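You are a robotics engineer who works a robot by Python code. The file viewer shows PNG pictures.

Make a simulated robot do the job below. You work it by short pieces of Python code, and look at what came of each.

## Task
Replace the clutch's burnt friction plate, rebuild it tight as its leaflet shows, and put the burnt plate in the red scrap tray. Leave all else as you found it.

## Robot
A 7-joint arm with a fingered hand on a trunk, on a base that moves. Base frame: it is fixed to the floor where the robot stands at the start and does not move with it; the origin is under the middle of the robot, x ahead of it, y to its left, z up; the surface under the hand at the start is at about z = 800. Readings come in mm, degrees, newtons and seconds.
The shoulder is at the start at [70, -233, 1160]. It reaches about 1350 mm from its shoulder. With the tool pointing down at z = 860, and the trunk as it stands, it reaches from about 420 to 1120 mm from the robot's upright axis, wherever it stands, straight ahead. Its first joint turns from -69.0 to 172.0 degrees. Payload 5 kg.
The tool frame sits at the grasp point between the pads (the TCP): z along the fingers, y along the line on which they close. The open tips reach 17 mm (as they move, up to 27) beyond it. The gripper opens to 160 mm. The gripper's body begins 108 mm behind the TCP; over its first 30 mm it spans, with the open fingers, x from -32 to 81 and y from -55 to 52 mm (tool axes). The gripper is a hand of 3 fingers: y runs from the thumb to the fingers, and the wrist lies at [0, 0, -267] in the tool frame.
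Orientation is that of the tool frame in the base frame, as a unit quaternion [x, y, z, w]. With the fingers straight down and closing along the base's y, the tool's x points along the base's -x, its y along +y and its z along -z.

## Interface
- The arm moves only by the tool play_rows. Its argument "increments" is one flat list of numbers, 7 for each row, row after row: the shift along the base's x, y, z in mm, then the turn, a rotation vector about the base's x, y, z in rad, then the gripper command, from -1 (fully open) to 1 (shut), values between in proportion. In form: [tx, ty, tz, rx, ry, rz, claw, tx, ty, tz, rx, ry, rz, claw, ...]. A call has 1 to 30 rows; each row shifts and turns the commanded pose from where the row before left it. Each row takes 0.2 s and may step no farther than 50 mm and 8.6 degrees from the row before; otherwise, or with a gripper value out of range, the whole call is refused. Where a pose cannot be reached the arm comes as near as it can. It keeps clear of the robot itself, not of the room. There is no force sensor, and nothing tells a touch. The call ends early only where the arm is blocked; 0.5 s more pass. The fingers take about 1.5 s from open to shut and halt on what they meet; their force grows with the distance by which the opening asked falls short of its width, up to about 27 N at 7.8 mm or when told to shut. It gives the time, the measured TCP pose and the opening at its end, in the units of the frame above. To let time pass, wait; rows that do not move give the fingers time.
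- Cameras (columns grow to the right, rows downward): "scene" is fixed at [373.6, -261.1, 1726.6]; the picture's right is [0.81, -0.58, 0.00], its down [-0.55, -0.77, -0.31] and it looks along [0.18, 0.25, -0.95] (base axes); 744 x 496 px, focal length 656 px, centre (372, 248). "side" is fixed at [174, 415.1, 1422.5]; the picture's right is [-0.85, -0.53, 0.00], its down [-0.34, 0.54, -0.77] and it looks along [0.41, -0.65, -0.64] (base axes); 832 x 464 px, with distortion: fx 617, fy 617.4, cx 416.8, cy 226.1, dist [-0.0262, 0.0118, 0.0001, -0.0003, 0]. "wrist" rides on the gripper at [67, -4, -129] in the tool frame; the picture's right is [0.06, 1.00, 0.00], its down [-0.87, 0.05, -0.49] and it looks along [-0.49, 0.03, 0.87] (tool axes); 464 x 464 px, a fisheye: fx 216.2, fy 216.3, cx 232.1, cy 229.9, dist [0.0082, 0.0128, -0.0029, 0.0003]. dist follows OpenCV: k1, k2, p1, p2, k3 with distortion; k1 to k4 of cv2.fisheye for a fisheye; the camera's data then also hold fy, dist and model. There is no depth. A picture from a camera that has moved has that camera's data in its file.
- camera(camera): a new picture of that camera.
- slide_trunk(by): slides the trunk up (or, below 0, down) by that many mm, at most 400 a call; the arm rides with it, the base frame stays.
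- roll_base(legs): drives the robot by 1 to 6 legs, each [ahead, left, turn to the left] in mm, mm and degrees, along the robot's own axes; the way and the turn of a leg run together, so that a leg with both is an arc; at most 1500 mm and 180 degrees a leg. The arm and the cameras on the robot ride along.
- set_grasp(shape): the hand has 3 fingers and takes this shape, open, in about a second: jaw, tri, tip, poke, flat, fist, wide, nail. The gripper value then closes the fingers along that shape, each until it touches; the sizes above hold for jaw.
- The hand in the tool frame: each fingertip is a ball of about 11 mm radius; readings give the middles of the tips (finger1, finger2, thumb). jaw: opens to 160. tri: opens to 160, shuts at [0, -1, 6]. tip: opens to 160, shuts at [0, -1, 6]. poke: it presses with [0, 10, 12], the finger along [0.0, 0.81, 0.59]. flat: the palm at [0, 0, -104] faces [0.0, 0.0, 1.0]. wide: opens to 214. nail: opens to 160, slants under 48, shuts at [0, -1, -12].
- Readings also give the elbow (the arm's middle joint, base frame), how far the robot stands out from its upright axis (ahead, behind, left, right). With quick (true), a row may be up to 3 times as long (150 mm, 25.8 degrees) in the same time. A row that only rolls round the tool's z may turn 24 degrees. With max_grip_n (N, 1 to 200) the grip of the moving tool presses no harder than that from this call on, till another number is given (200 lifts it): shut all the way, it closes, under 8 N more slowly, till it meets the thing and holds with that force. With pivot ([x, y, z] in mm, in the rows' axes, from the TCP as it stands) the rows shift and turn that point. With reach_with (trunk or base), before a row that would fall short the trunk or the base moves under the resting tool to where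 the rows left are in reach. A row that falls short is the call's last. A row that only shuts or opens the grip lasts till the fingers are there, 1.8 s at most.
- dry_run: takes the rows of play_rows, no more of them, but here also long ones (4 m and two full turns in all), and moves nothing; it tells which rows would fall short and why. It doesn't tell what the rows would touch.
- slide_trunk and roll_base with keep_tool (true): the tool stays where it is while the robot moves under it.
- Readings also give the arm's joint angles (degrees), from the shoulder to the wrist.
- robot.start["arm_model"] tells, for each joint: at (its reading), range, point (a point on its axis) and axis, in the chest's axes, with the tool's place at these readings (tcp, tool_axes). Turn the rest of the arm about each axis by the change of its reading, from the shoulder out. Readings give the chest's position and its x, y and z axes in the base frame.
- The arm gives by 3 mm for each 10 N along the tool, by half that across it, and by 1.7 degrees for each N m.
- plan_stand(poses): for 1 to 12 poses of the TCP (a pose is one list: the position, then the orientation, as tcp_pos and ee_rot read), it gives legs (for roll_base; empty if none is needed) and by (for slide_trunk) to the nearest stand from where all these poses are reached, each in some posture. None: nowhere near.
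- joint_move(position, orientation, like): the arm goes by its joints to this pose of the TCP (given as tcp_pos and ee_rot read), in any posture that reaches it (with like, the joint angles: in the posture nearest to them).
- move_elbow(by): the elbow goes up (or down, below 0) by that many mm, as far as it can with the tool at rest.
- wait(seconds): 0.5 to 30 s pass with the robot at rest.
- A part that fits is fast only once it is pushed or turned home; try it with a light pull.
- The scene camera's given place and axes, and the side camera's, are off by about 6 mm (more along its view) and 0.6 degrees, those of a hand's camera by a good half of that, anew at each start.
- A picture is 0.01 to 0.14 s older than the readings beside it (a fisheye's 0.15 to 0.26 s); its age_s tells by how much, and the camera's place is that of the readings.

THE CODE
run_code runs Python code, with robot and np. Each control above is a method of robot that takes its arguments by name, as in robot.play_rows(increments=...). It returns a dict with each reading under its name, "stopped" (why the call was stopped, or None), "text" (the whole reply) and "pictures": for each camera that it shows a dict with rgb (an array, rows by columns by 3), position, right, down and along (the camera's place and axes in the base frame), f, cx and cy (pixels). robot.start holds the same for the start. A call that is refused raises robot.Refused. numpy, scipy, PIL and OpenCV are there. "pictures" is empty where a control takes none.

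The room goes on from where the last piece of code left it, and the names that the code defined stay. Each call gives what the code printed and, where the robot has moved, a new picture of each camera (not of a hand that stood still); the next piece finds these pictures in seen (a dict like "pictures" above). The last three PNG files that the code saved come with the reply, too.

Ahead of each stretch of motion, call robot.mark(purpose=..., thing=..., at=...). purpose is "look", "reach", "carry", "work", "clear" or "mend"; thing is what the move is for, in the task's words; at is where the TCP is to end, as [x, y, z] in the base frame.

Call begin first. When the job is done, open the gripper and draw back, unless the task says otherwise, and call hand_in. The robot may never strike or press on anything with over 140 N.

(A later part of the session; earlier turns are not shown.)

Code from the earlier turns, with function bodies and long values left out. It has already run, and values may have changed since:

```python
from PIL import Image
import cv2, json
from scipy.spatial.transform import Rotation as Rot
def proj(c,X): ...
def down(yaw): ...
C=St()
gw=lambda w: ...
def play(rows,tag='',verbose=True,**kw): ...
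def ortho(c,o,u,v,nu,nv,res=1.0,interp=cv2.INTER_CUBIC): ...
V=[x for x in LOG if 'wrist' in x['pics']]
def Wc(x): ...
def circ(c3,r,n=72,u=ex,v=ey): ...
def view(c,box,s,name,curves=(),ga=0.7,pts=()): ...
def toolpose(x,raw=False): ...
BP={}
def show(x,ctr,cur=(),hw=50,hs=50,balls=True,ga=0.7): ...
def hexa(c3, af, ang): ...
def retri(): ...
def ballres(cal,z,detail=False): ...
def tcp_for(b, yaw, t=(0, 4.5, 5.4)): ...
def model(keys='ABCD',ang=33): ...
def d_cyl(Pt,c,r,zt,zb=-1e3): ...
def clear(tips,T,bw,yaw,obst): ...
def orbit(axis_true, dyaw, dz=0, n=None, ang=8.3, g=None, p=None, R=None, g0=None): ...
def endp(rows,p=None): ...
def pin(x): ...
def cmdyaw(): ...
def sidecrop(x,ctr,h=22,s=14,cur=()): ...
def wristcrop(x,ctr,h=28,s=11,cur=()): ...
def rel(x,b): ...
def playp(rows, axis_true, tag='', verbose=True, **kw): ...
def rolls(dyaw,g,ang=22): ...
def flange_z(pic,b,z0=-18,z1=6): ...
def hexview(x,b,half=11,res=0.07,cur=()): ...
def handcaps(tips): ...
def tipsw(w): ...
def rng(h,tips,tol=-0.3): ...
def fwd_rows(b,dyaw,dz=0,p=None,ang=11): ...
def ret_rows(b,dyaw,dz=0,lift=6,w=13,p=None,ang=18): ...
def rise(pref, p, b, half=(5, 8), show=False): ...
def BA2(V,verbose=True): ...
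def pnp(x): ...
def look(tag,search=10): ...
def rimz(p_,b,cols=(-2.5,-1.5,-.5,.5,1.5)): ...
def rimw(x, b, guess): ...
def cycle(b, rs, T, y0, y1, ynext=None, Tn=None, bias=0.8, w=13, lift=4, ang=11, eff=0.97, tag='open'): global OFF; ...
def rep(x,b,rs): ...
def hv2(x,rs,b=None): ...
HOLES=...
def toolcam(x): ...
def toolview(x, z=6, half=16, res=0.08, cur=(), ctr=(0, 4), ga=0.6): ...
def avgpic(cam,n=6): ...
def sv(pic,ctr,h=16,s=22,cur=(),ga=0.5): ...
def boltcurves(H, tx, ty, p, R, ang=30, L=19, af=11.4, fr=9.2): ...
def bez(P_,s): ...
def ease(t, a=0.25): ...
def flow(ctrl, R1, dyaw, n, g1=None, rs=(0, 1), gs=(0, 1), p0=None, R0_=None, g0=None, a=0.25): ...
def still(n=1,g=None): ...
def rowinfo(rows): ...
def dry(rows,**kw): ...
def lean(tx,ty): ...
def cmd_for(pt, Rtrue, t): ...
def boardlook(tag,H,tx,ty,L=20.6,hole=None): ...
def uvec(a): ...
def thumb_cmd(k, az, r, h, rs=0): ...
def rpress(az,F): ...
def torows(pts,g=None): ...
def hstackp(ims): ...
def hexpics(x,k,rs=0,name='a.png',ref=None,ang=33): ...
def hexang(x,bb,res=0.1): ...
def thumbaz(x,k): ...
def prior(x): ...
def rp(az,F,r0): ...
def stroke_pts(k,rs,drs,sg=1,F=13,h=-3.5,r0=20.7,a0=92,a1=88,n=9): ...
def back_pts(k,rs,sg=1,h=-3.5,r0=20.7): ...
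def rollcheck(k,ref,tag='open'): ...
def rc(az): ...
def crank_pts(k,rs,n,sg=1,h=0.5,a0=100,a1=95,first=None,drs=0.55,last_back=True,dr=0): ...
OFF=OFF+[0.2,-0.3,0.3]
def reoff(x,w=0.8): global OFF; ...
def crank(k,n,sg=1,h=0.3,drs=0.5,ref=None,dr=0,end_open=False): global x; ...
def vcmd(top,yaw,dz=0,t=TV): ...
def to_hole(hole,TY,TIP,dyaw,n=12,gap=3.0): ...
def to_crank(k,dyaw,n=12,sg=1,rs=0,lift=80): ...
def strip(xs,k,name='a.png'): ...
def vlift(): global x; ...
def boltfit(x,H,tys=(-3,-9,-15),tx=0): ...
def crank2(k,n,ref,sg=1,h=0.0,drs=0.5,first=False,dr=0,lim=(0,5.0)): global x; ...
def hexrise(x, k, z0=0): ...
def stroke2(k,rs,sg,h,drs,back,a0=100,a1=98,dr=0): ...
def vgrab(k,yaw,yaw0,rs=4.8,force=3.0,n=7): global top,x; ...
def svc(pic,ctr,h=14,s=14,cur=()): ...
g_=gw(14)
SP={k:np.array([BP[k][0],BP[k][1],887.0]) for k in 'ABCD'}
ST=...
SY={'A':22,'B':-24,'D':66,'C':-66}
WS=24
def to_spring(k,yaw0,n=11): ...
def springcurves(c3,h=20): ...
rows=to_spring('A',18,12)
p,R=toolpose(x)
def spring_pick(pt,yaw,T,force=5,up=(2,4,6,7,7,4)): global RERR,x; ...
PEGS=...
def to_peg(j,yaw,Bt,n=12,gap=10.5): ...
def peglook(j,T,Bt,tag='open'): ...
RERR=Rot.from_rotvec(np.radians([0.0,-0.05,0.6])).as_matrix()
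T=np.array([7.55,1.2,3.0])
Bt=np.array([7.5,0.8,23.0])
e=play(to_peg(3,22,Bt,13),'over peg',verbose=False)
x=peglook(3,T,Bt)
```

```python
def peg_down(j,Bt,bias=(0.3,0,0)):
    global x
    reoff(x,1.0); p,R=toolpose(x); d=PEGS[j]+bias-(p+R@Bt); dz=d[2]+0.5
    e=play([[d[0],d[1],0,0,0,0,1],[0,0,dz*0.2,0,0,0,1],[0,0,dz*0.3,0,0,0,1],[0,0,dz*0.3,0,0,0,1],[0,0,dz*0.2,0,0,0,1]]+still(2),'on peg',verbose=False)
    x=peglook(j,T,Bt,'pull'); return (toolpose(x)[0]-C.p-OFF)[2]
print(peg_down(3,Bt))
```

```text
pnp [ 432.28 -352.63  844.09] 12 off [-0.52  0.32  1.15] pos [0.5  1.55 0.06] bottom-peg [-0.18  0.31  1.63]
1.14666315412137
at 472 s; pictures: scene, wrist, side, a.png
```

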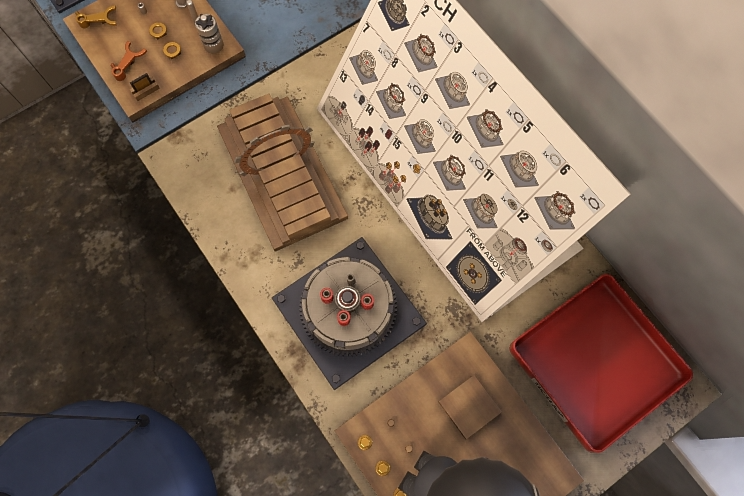

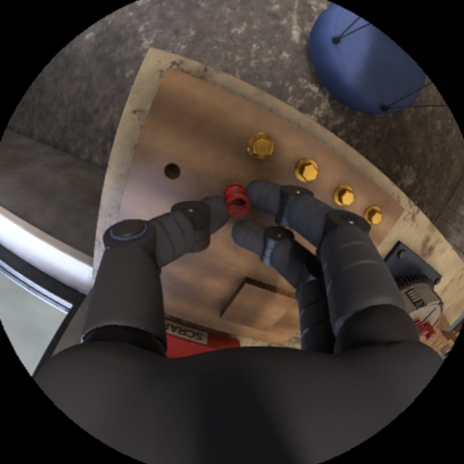

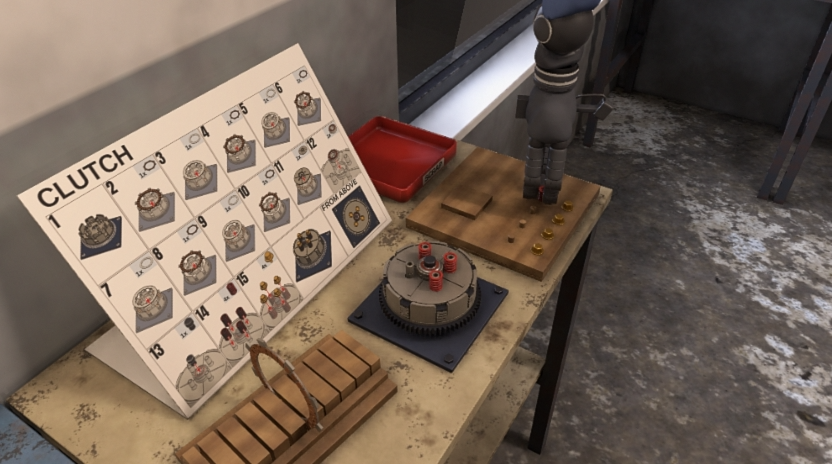

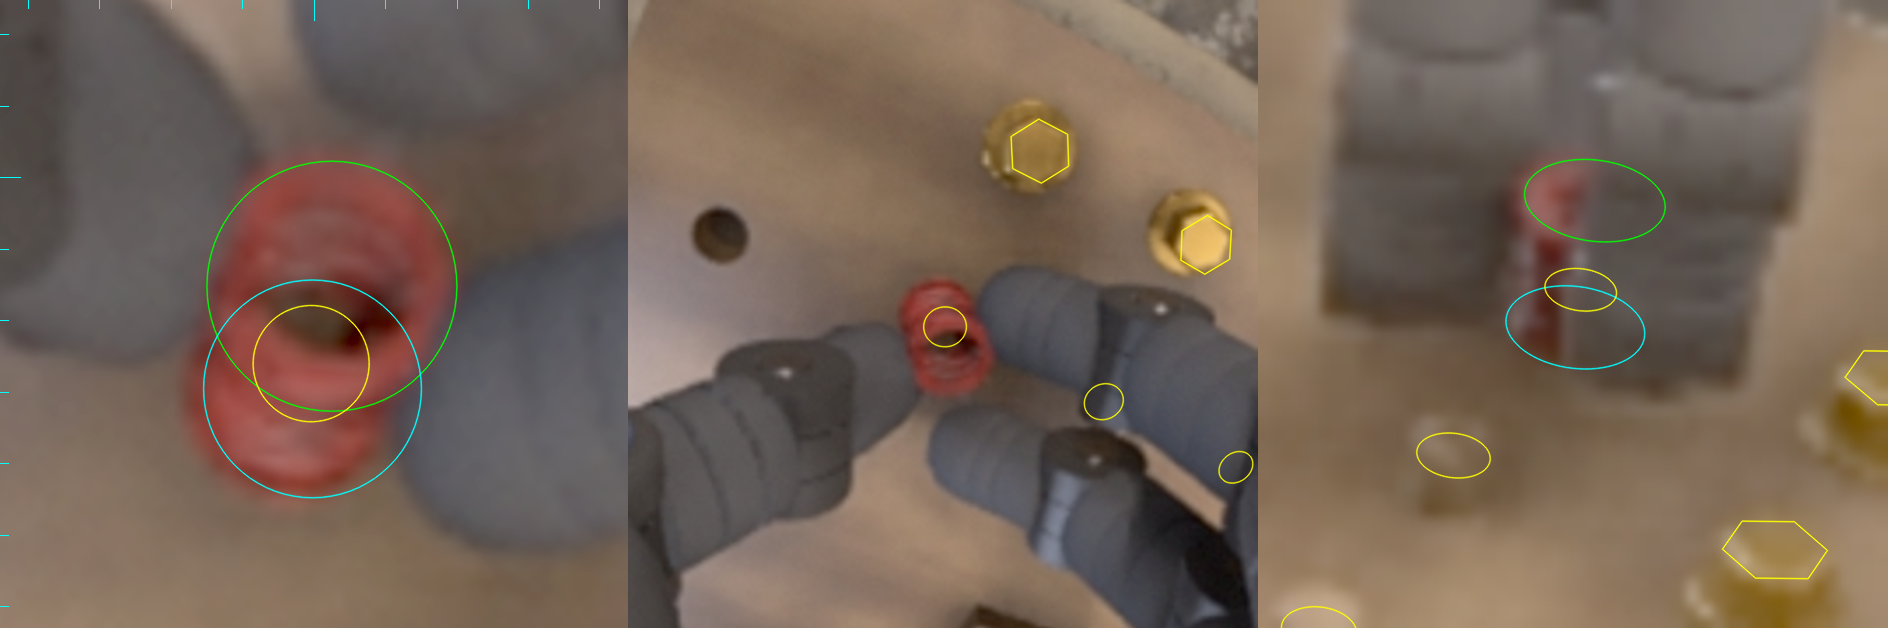

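```python
def peg_release(w=20):
    robot.mark(purpose='clear',thing='clutch spring',at=list(map(float,C.p+OFF+[0,0,20])))
    g_=gw(w); play([[0,0,0,0,0,0,g_],[0,0,5,0,0,0,g_],[0,0,14,0,0,0,g_]],'off',verbose=False,max_grip_n=200)
peg_release()
e=play(to_spring('B',22,12),'over spring',verbose=False)
x=look('open'); p,R=toolpose(x); print('off',p-C.p-OFF,len(x['obs']),rel(x,SP['B']))
sa=avgpic('side',4); c=Wc(x); u=proj(c,SP['B'])[0].round().astype(int)
Image.fromarray(hstackp([view(c,(u[0]-50,u[1]-60,u[0]+50,u[1]+40),6,None,sum([springcurves(SP[k]) for k in 'BCD'],[])),sv(sa,PEGS[3]+[0,0,10],25,12,springcurves(PEGS[3]+[0,0,20]))])).save('b.png')
```

```text
14 rows, max step 37.0 mm, 5.2 deg
[[431.0, -349.0, 871.0], [432.0, -342.0, 888.0], [433.0, -319.0, 908.0], [434.0, -285.0, 922.0], [435.0, -249.0, 931.0], [437.0, -212.0, 936.0], [438.0, -175.0, 938.0], [440.0, -138.0, 936.0], [441.0, -101.0, 931.0], [443.0, -72.0, 924.0], [443.0, -55.0, 916.0], [443.0, -49.0, 913.0], [443.0, -49.0, 913.0], [443.0, -49.0, 913.0]]
off [ 2.21  3.26 -1.19] 49 [-7.11 -4.02 21.82]
at 477 s; pictures: scene, wrist, side, b.png
```

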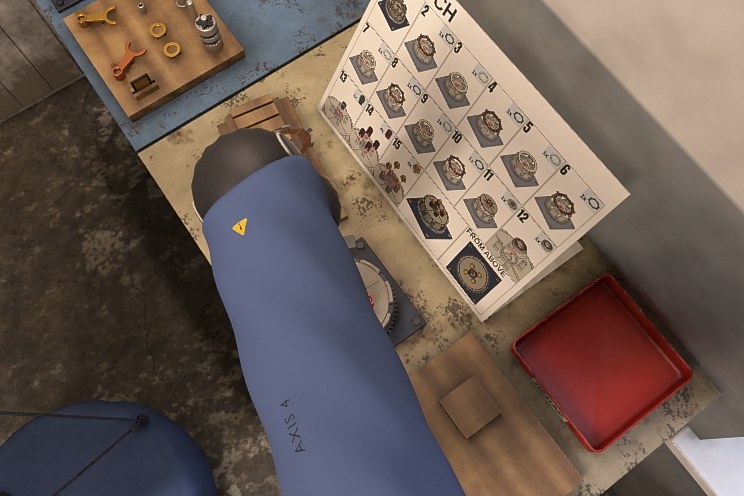

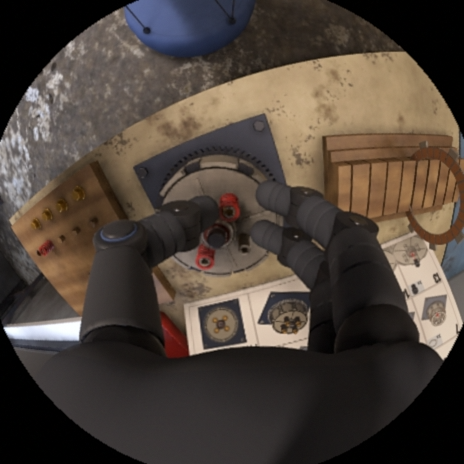

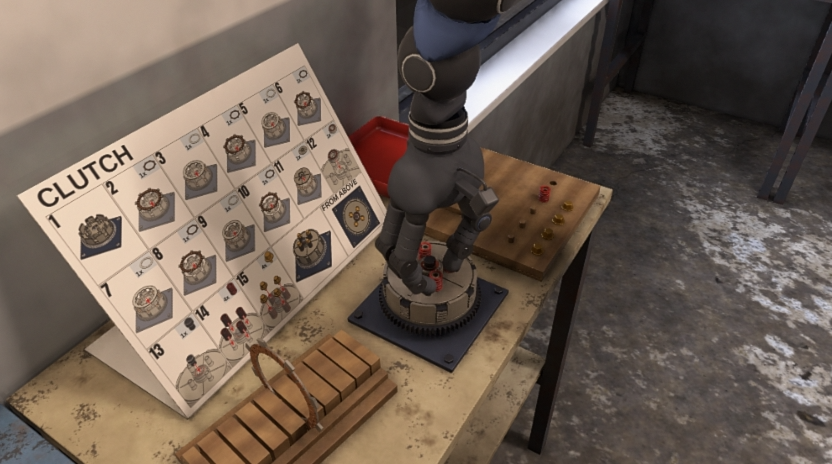

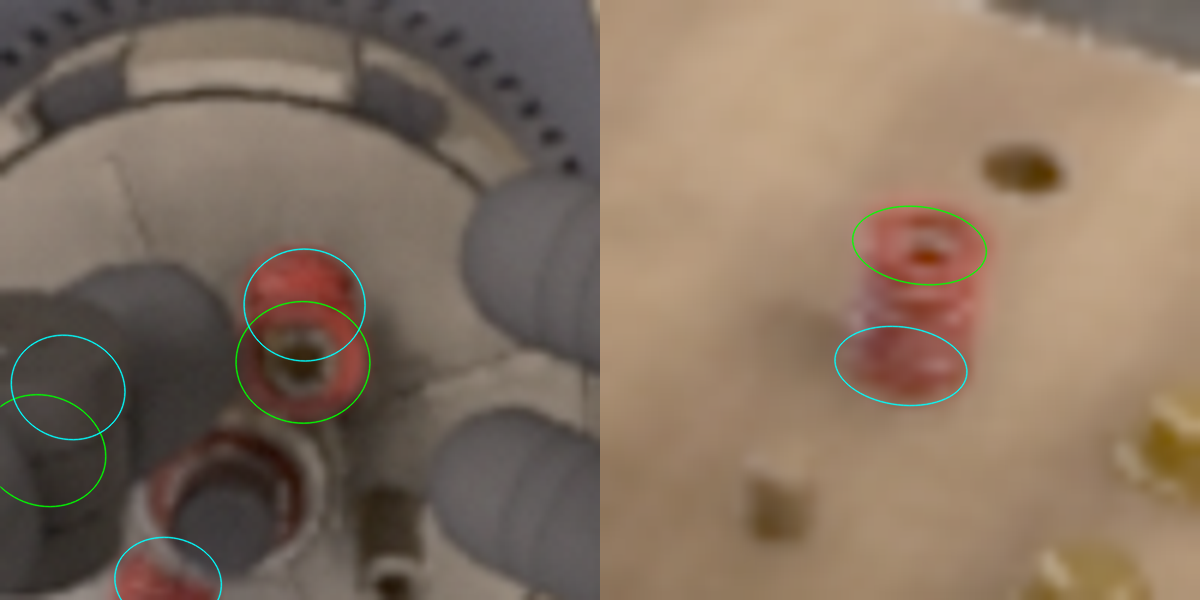

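```python
spring_pick(SP['B'],SY['B'],ST['B'])
def springfit(x,T):
    # top and bottom middles of the held spring, from its red outline in the hand picture
    c=toolcam(x); res=0.1; half=24; n=int(2*half/res); z=T[2]; o=np.array([T[0]+3-half,-half,z])
    im=ortho(c,o,(0,1,0),(1,0,0),n,n,res).astype(float); r=(im[...,0]-im[...,1])/(im[...,0]+5)
    m=(r>0.33).astype(np.uint8); nl,lab,st,ce=cv2.connectedComponentsWithStats(m)
    j=1+np.argmin([np.hypot(*(ce[i]-[n/2,n/2]))+1e3*(st[i,4]<4000) for i in range(1,nl)]); v,u=np.nonzero(lab==j); X=o[0]+v*res; Y=o[1]+u*res
    x0,x1=X.min(),X.max(); yt=Y[X<x0+2.5].mean(); yb=Y[X>x1-2.5].mean()
    cp=c['position']; k=(z+19-cp[2])/(z-cp[2])
    top=np.array([x0+8.9,yt,z]); bot=np.array([cp[0]+(x1-cp[0])*k-8.0,cp[1]+(yb-cp[1])*k,z+20])
    return top.round(1),bot.round(1)
print(springfit(V[-5],ST['A']),springfit(V[-6],ST['A']),springfit(x,ST['B']),springfit(V[-2],ST['B']))
```

```text
shut t 479.3 pos [443.2 -52.7 889.7] err [ 1.97 -0.18 -4.88] rerr [-0.23  0.02  0.45] yaw -24.0 w 5.4 
   tips [[15.4, 7.8, 5.6], [-15.0, 16.1, 7.1], [0.4, -15.0, 6.0]] q [ 116.8   25.7 -113.3  116.   -69.8   16.6  112.6]
off [-1.31 -0.84  0.58] rel [-8.65  1.13  3.58]
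up t 480.9 pos [443.8 -53.1 921.1] err [ 2.57 -0.58 -3.48] rerr [-0.12 -0.    0.45] yaw -24.0 w 5.2 
   tips [[15.4, 7.8, 5.6], [-14.3, 17.1, 6.9], [0.4, -15.0, 6.0]] q [ 119.2   25.9 -112.5  115.8  -70.7   19.4  112.2]
off [-0.98 -1.26 -0.98]
(array([7. , 1.5, 3. ]), array([ 7.9,  0.9, 23. ])) (array([7.3, 2.2, 3. ]), array([ 8.9,  0.9, 23. ])) (array([-8.8,  1.5,  3. ]), array([-6.9,  0.7, 23. ])) (array([-19.9,   0.5,   3. ]), array([-6.9,  0.4, 23. ]))
at 481 s; pictures: scene, wrist, side, a.png
```

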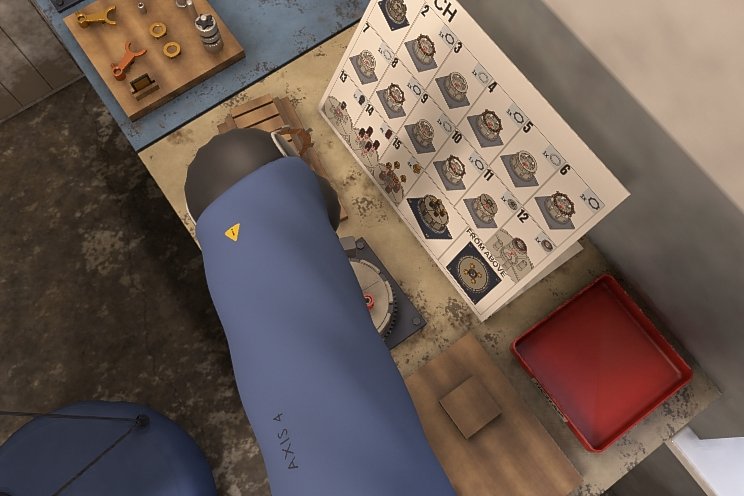

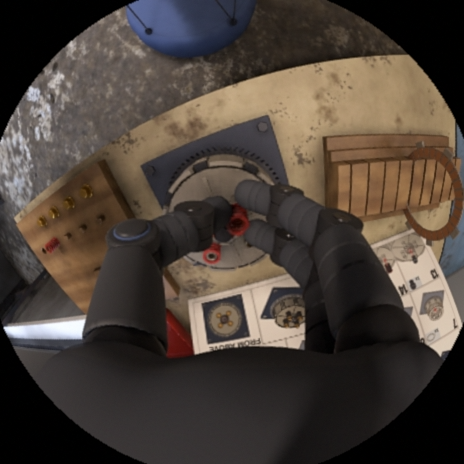

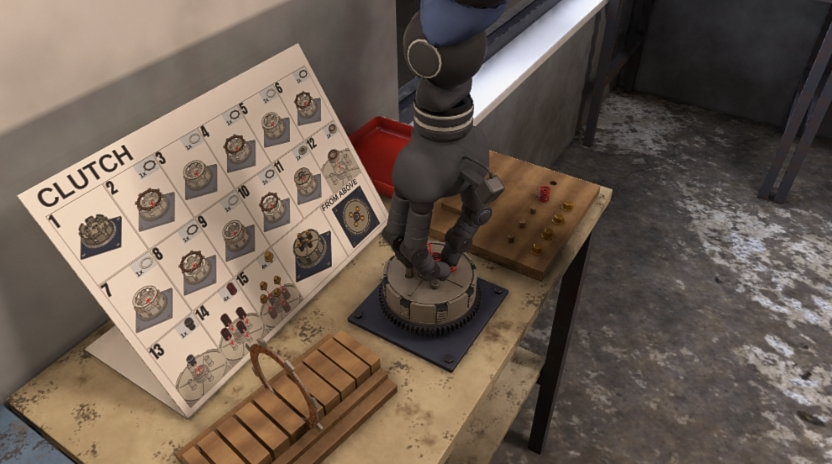

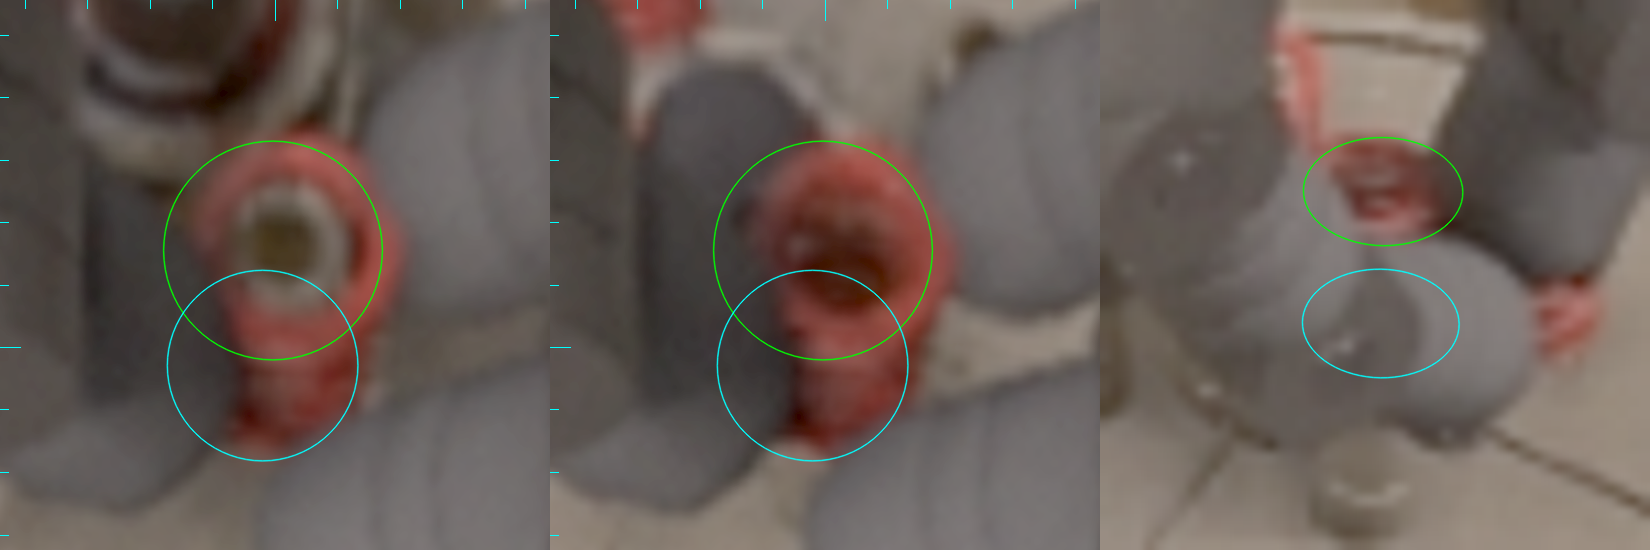

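```python
reoff(x,0.6); OFF=OFF+[-1.0,-1.7,0.3]; RERR=Rot.from_rotvec(np.radians([0.0,-0.05,0.6])).as_matrix()
T=np.array([-8.6,1.5,3.3]); Bt=np.array([-8.4,1.1,23.4])
e=play(to_peg(2,-24,Bt,12,gap=14),'over peg',verbose=False); x=peglook(2,T,Bt); print(springfit(x,T))
```

```text
14 rows, max step 33.1 mm, 0.0 deg
pnp [ 415.56 -310.88  857.63] 11 off [-1.67  1.91  0.73] pos [ 0.37  1.69 -0.2 ] bottom-peg [-1.71  1.87 14.72]
(array([-8.3,  2.1,  3.3]), array([-6.8,  0.4, 23.3]))
at 484 s; pictures: scene, wrist, side, a.png
```

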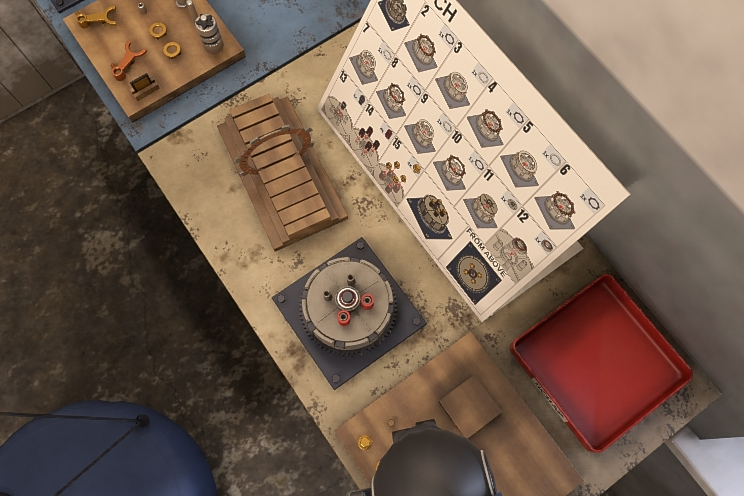

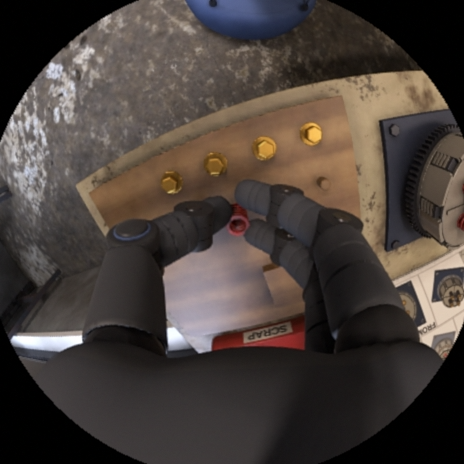

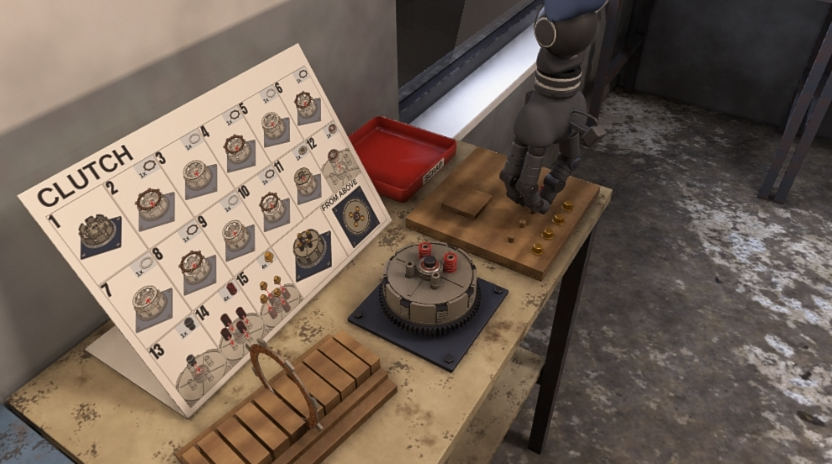

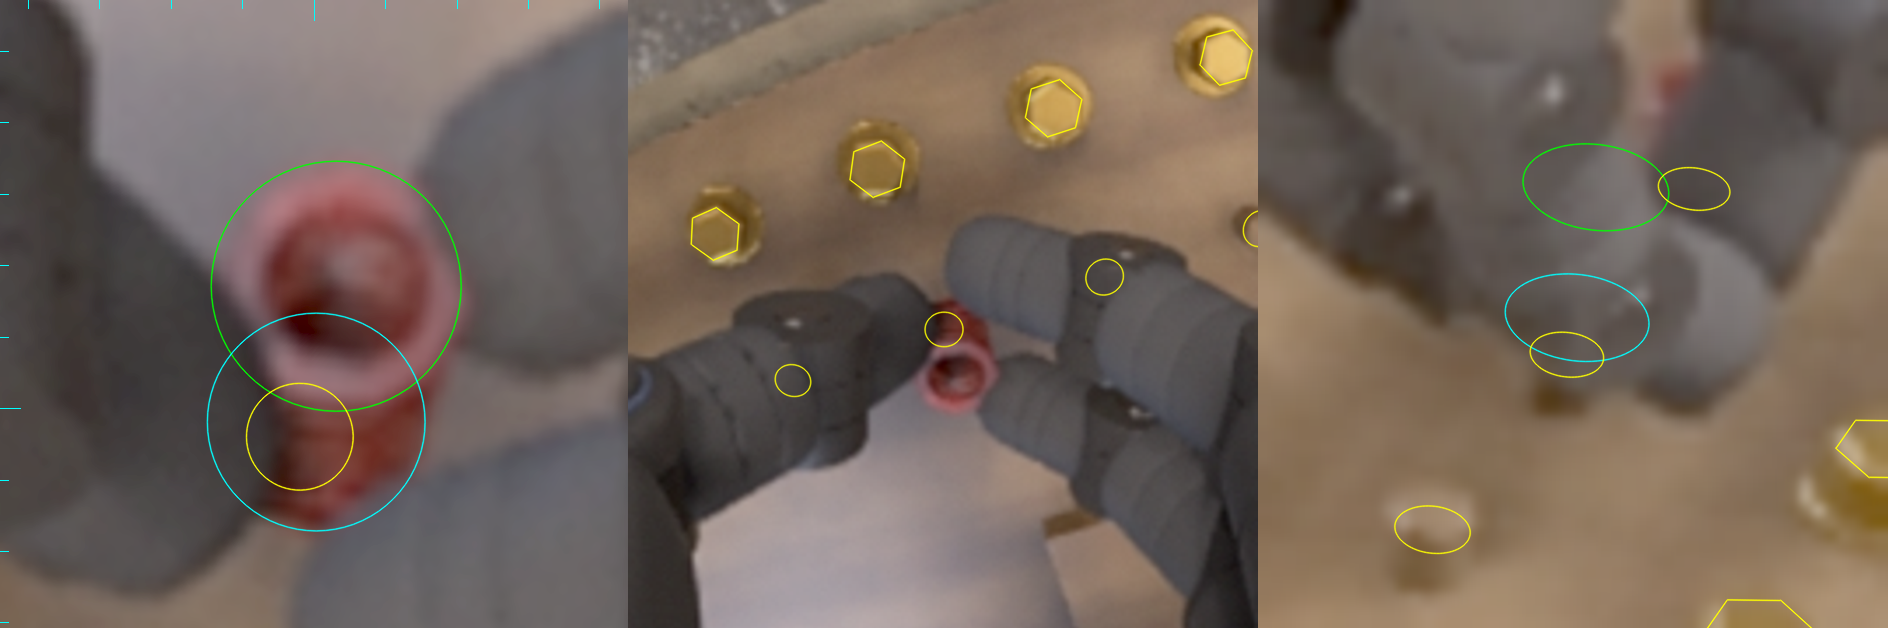

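```python
T=np.array([-8.6,2.0,3.3]); Bt=np.array([-8.4,1.5,23.4])
print(peg_down(2,Bt,bias=(0.1,0,0)),springfit(x,T))
```

```text
pnp [ 416.68 -313.86  844.31] 6 off [-0.53 -0.74  0.9 ] pos [1.39 0.82 0.09] bottom-peg [-0.47 -0.7   1.38]
0.8972670938564988 (array([-8.4,  2. ,  3.3]), array([-7.3,  0.9, 23.3]))
at 485 s; pictures: scene, wrist, side, a.png
```

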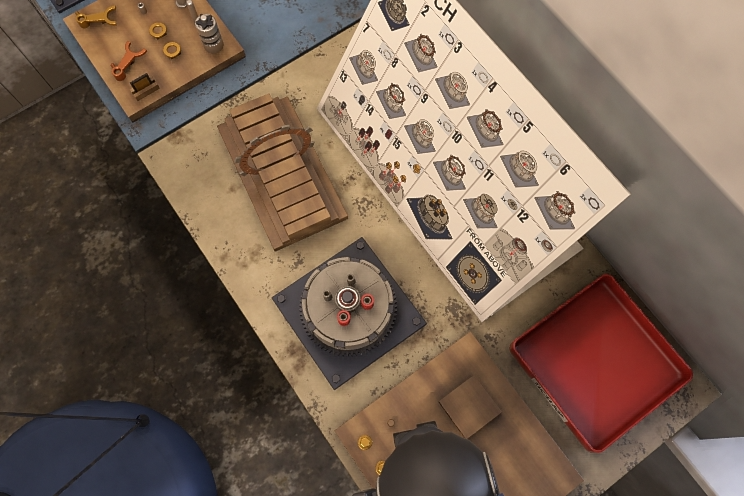

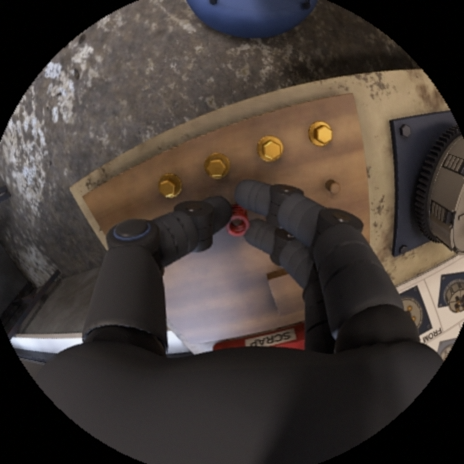

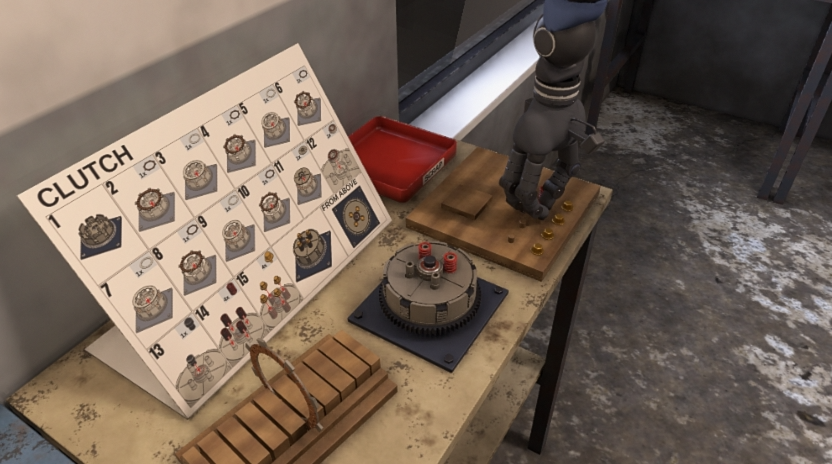

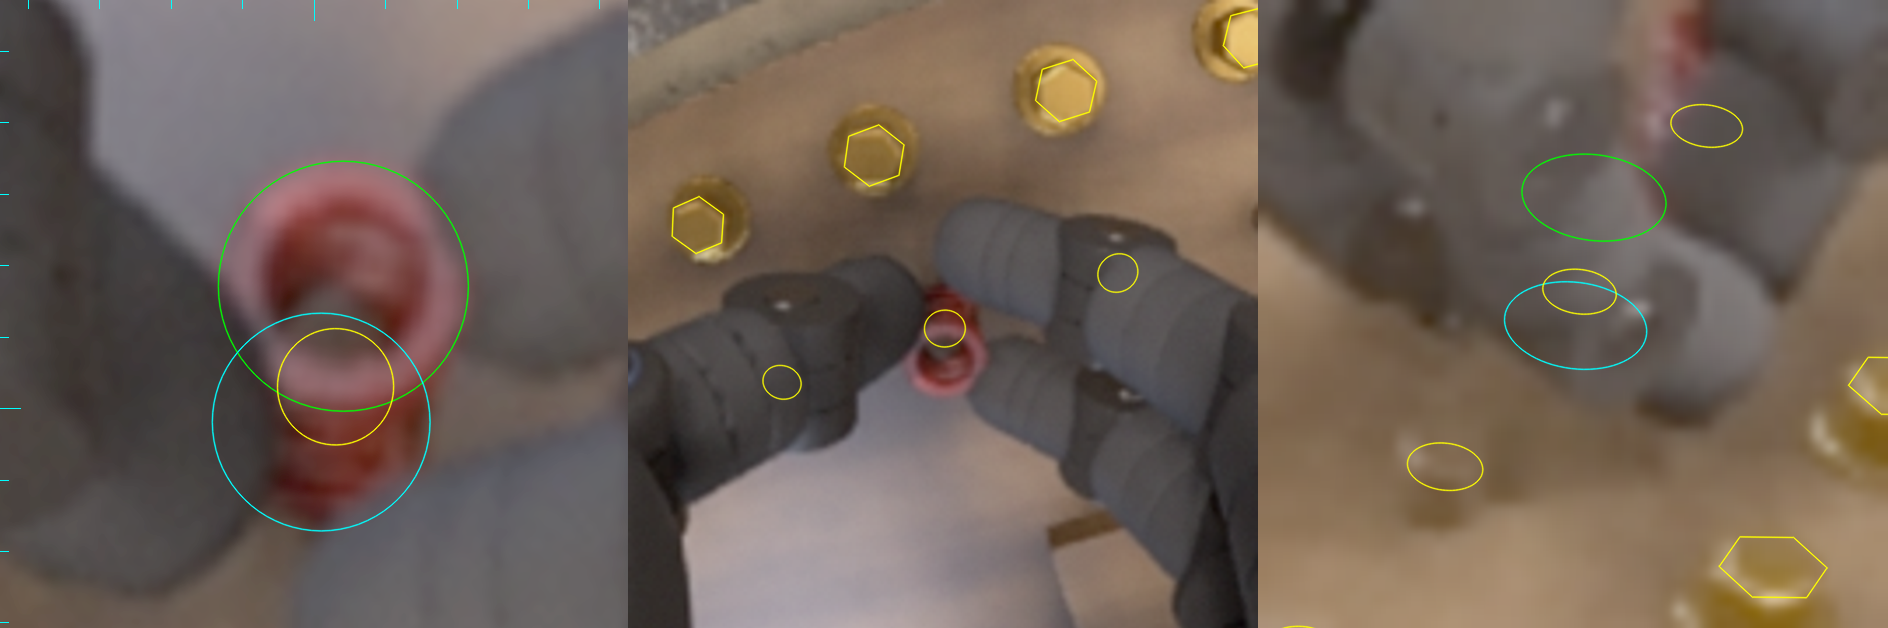

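```python
peg_release(); OFF=OFF+[1.0,0.5,0]
e=play(to_spring('D',-24,11),'over spring',verbose=False,quick=True)
x=look('open'); p,R=toolpose(x); print('off',p-C.p-OFF,len(x['obs']),rel(x,SP['D']))
c=Wc(x); u=proj(c,SP['D'])[0].round().astype(int); sa=avgpic('side',3)
Image.fromarray(hstackp([view(c,(u[0]-50,u[1]-60,u[0]+50,u[1]+40),6,None,sum([springcurves(SP[k]) for k in 'CD'],[])),sv(sa,PEGS[2]+[0,0,10],30,10,springcurves(PEGS[2]+[0,0,20]))])).save('b.png')
assert len(x['obs'])>25 and np.abs(p-C.p-OFF).max()<4
spring_pick(SP['D'],SY['D'],ST['D']); print(springfit(x,ST['D']))
```

```text
13 rows, max step 30.6 mm, 11.1 deg
[[417.0, -313.0, 872.0], [417.0, -308.0, 888.0], [420.0, -291.0, 909.0], [424.0, -265.0, 924.0], [428.0, -236.0, 934.0], [432.0, -206.0, 938.0], [436.0, -176.0, 938.0], [441.0, -146.0, 934.0], [444.0, -120.0, 926.0], [446.0, -105.0, 918.0], [447.0, -101.0, 914.0], [447.0, -101.0, 914.0], [447.0, -101.0, 914.0]]
off [ 1.35  0.44 -0.34] 37 [-6.79  0.85 22.68]
shut t 493.2 pos [ 447.8 -101.   890. ] err [ 2.28  0.42 -4.48] rerr [ 0.23 -0.02  0.52] yaw 66.0 w 6.3 
   tips [[14.9, 8.3, 5.2], [-14.8, 15.6, 5.8], [0.4, -15.4, 4.7]] q [ 120.8   29.  -119.1  117.5  -66.2   17.4   19.5]
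off [ 0.   -0.44  0.44] rel [-8.19 -0.01  3.46]
up t 495.1 pos [ 446.7 -100.8  920.6] err [ 1.18  0.62 -3.88] rerr [ 0.23 -0.02  0.52] yaw 66.0 w 6.3 
   tips [[14.9, 8.3, 5.2], [-15.3, 17.2, 6.9], [0.4, -15.4, 4.7]] q [ 123.1   29.2 -118.6  117.4  -66.9   20.    19.3]
off [-0.23 -0.65 -0.15]
(array([-8.4, -0.2,  3. ]), array([-7.4, -0. , 23. ]))
at 495 s; pictures: scene, wrist, side, b.png, a.png
```

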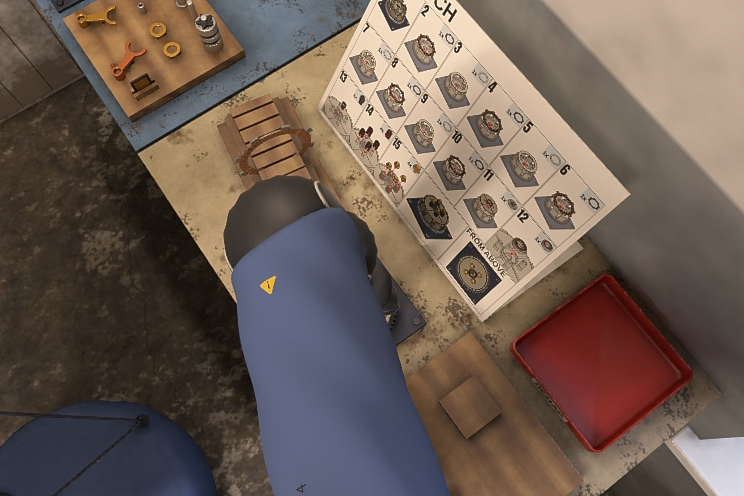

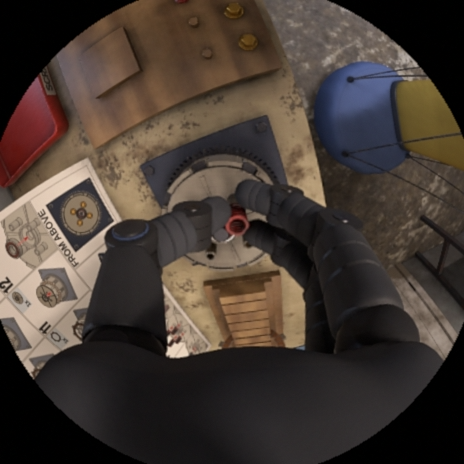

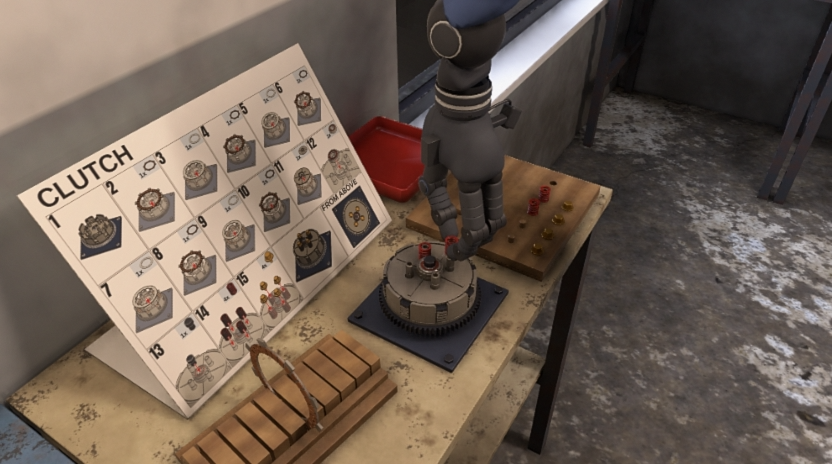

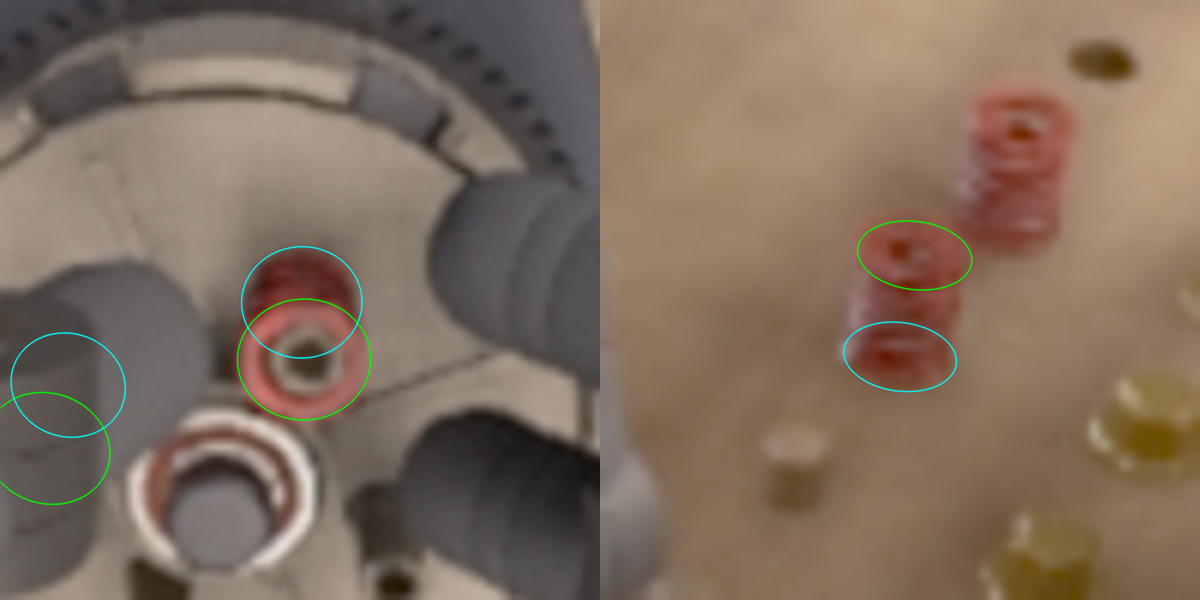

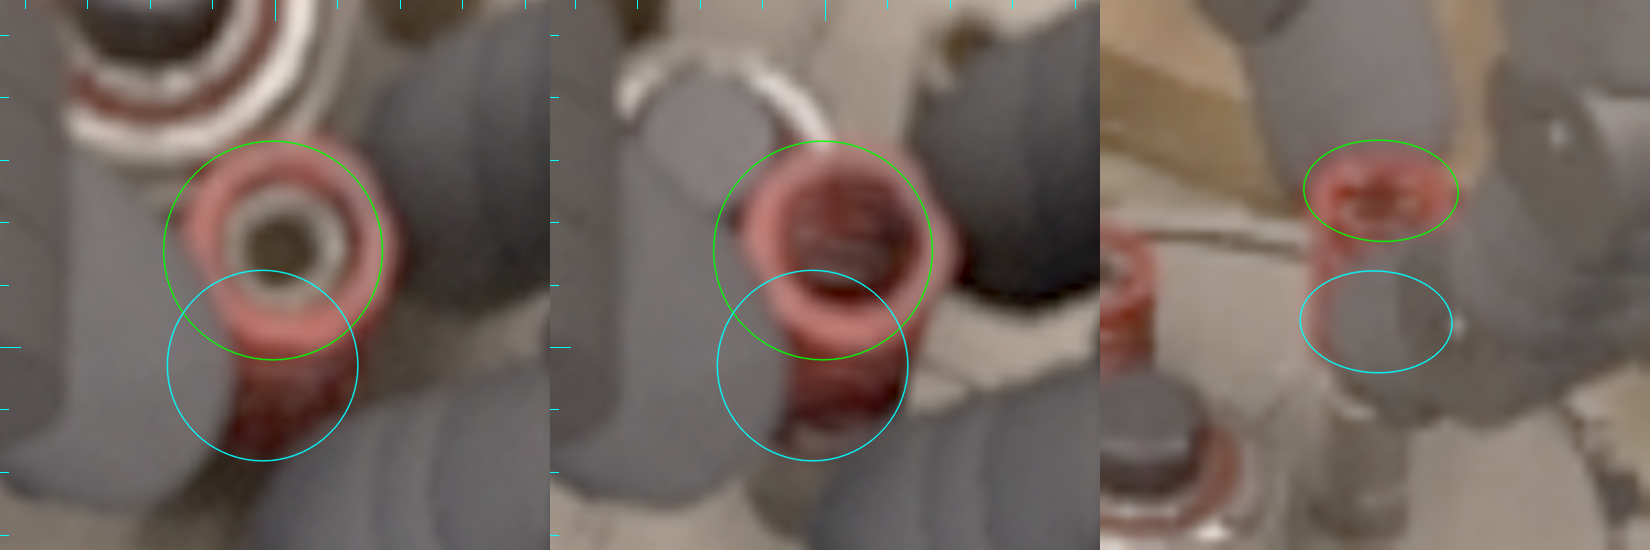

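```python
reoff(x,0.7); OFF=OFF+[-1.0,-0.3,0.3]; RERR=Rot.from_rotvec(np.radians([0.0,-0.05,0.6])).as_matrix()
T=np.array([-8.4,1.9,3.3]); Bt=np.array([-8.3,1.5,23.4])
e=play(to_peg(1,66,Bt,11,gap=14),'over peg',verbose=False); x=peglook(1,T,Bt); print(springfit(x,T))
import shutil; shutil.copy('a.png','b.png')
if len(x['obs'])>=8 and np.abs(toolpose(x)[0]-C.p-OFF).max()<3.5: print(peg_down(1,Bt,bias=(0.2,0,0)),springfit(x,T))
```

```text
13 rows, max step 27.3 mm, 0.0 deg
few landmarks 1
few landmarks 1
pnp [ 425.17 -283.72  855.63] 1 off [ 1.57 -0.23 -1.27] pos [-0.29 -0.21  0.6 ] bottom-peg [ 1.46 -0.28 12.71]
(array([-7.6,  1.4,  3.3]), array([-6. , -0.9, 23.3]))
at 498 s; pictures: scene, wrist, side, a.png, b.png
```

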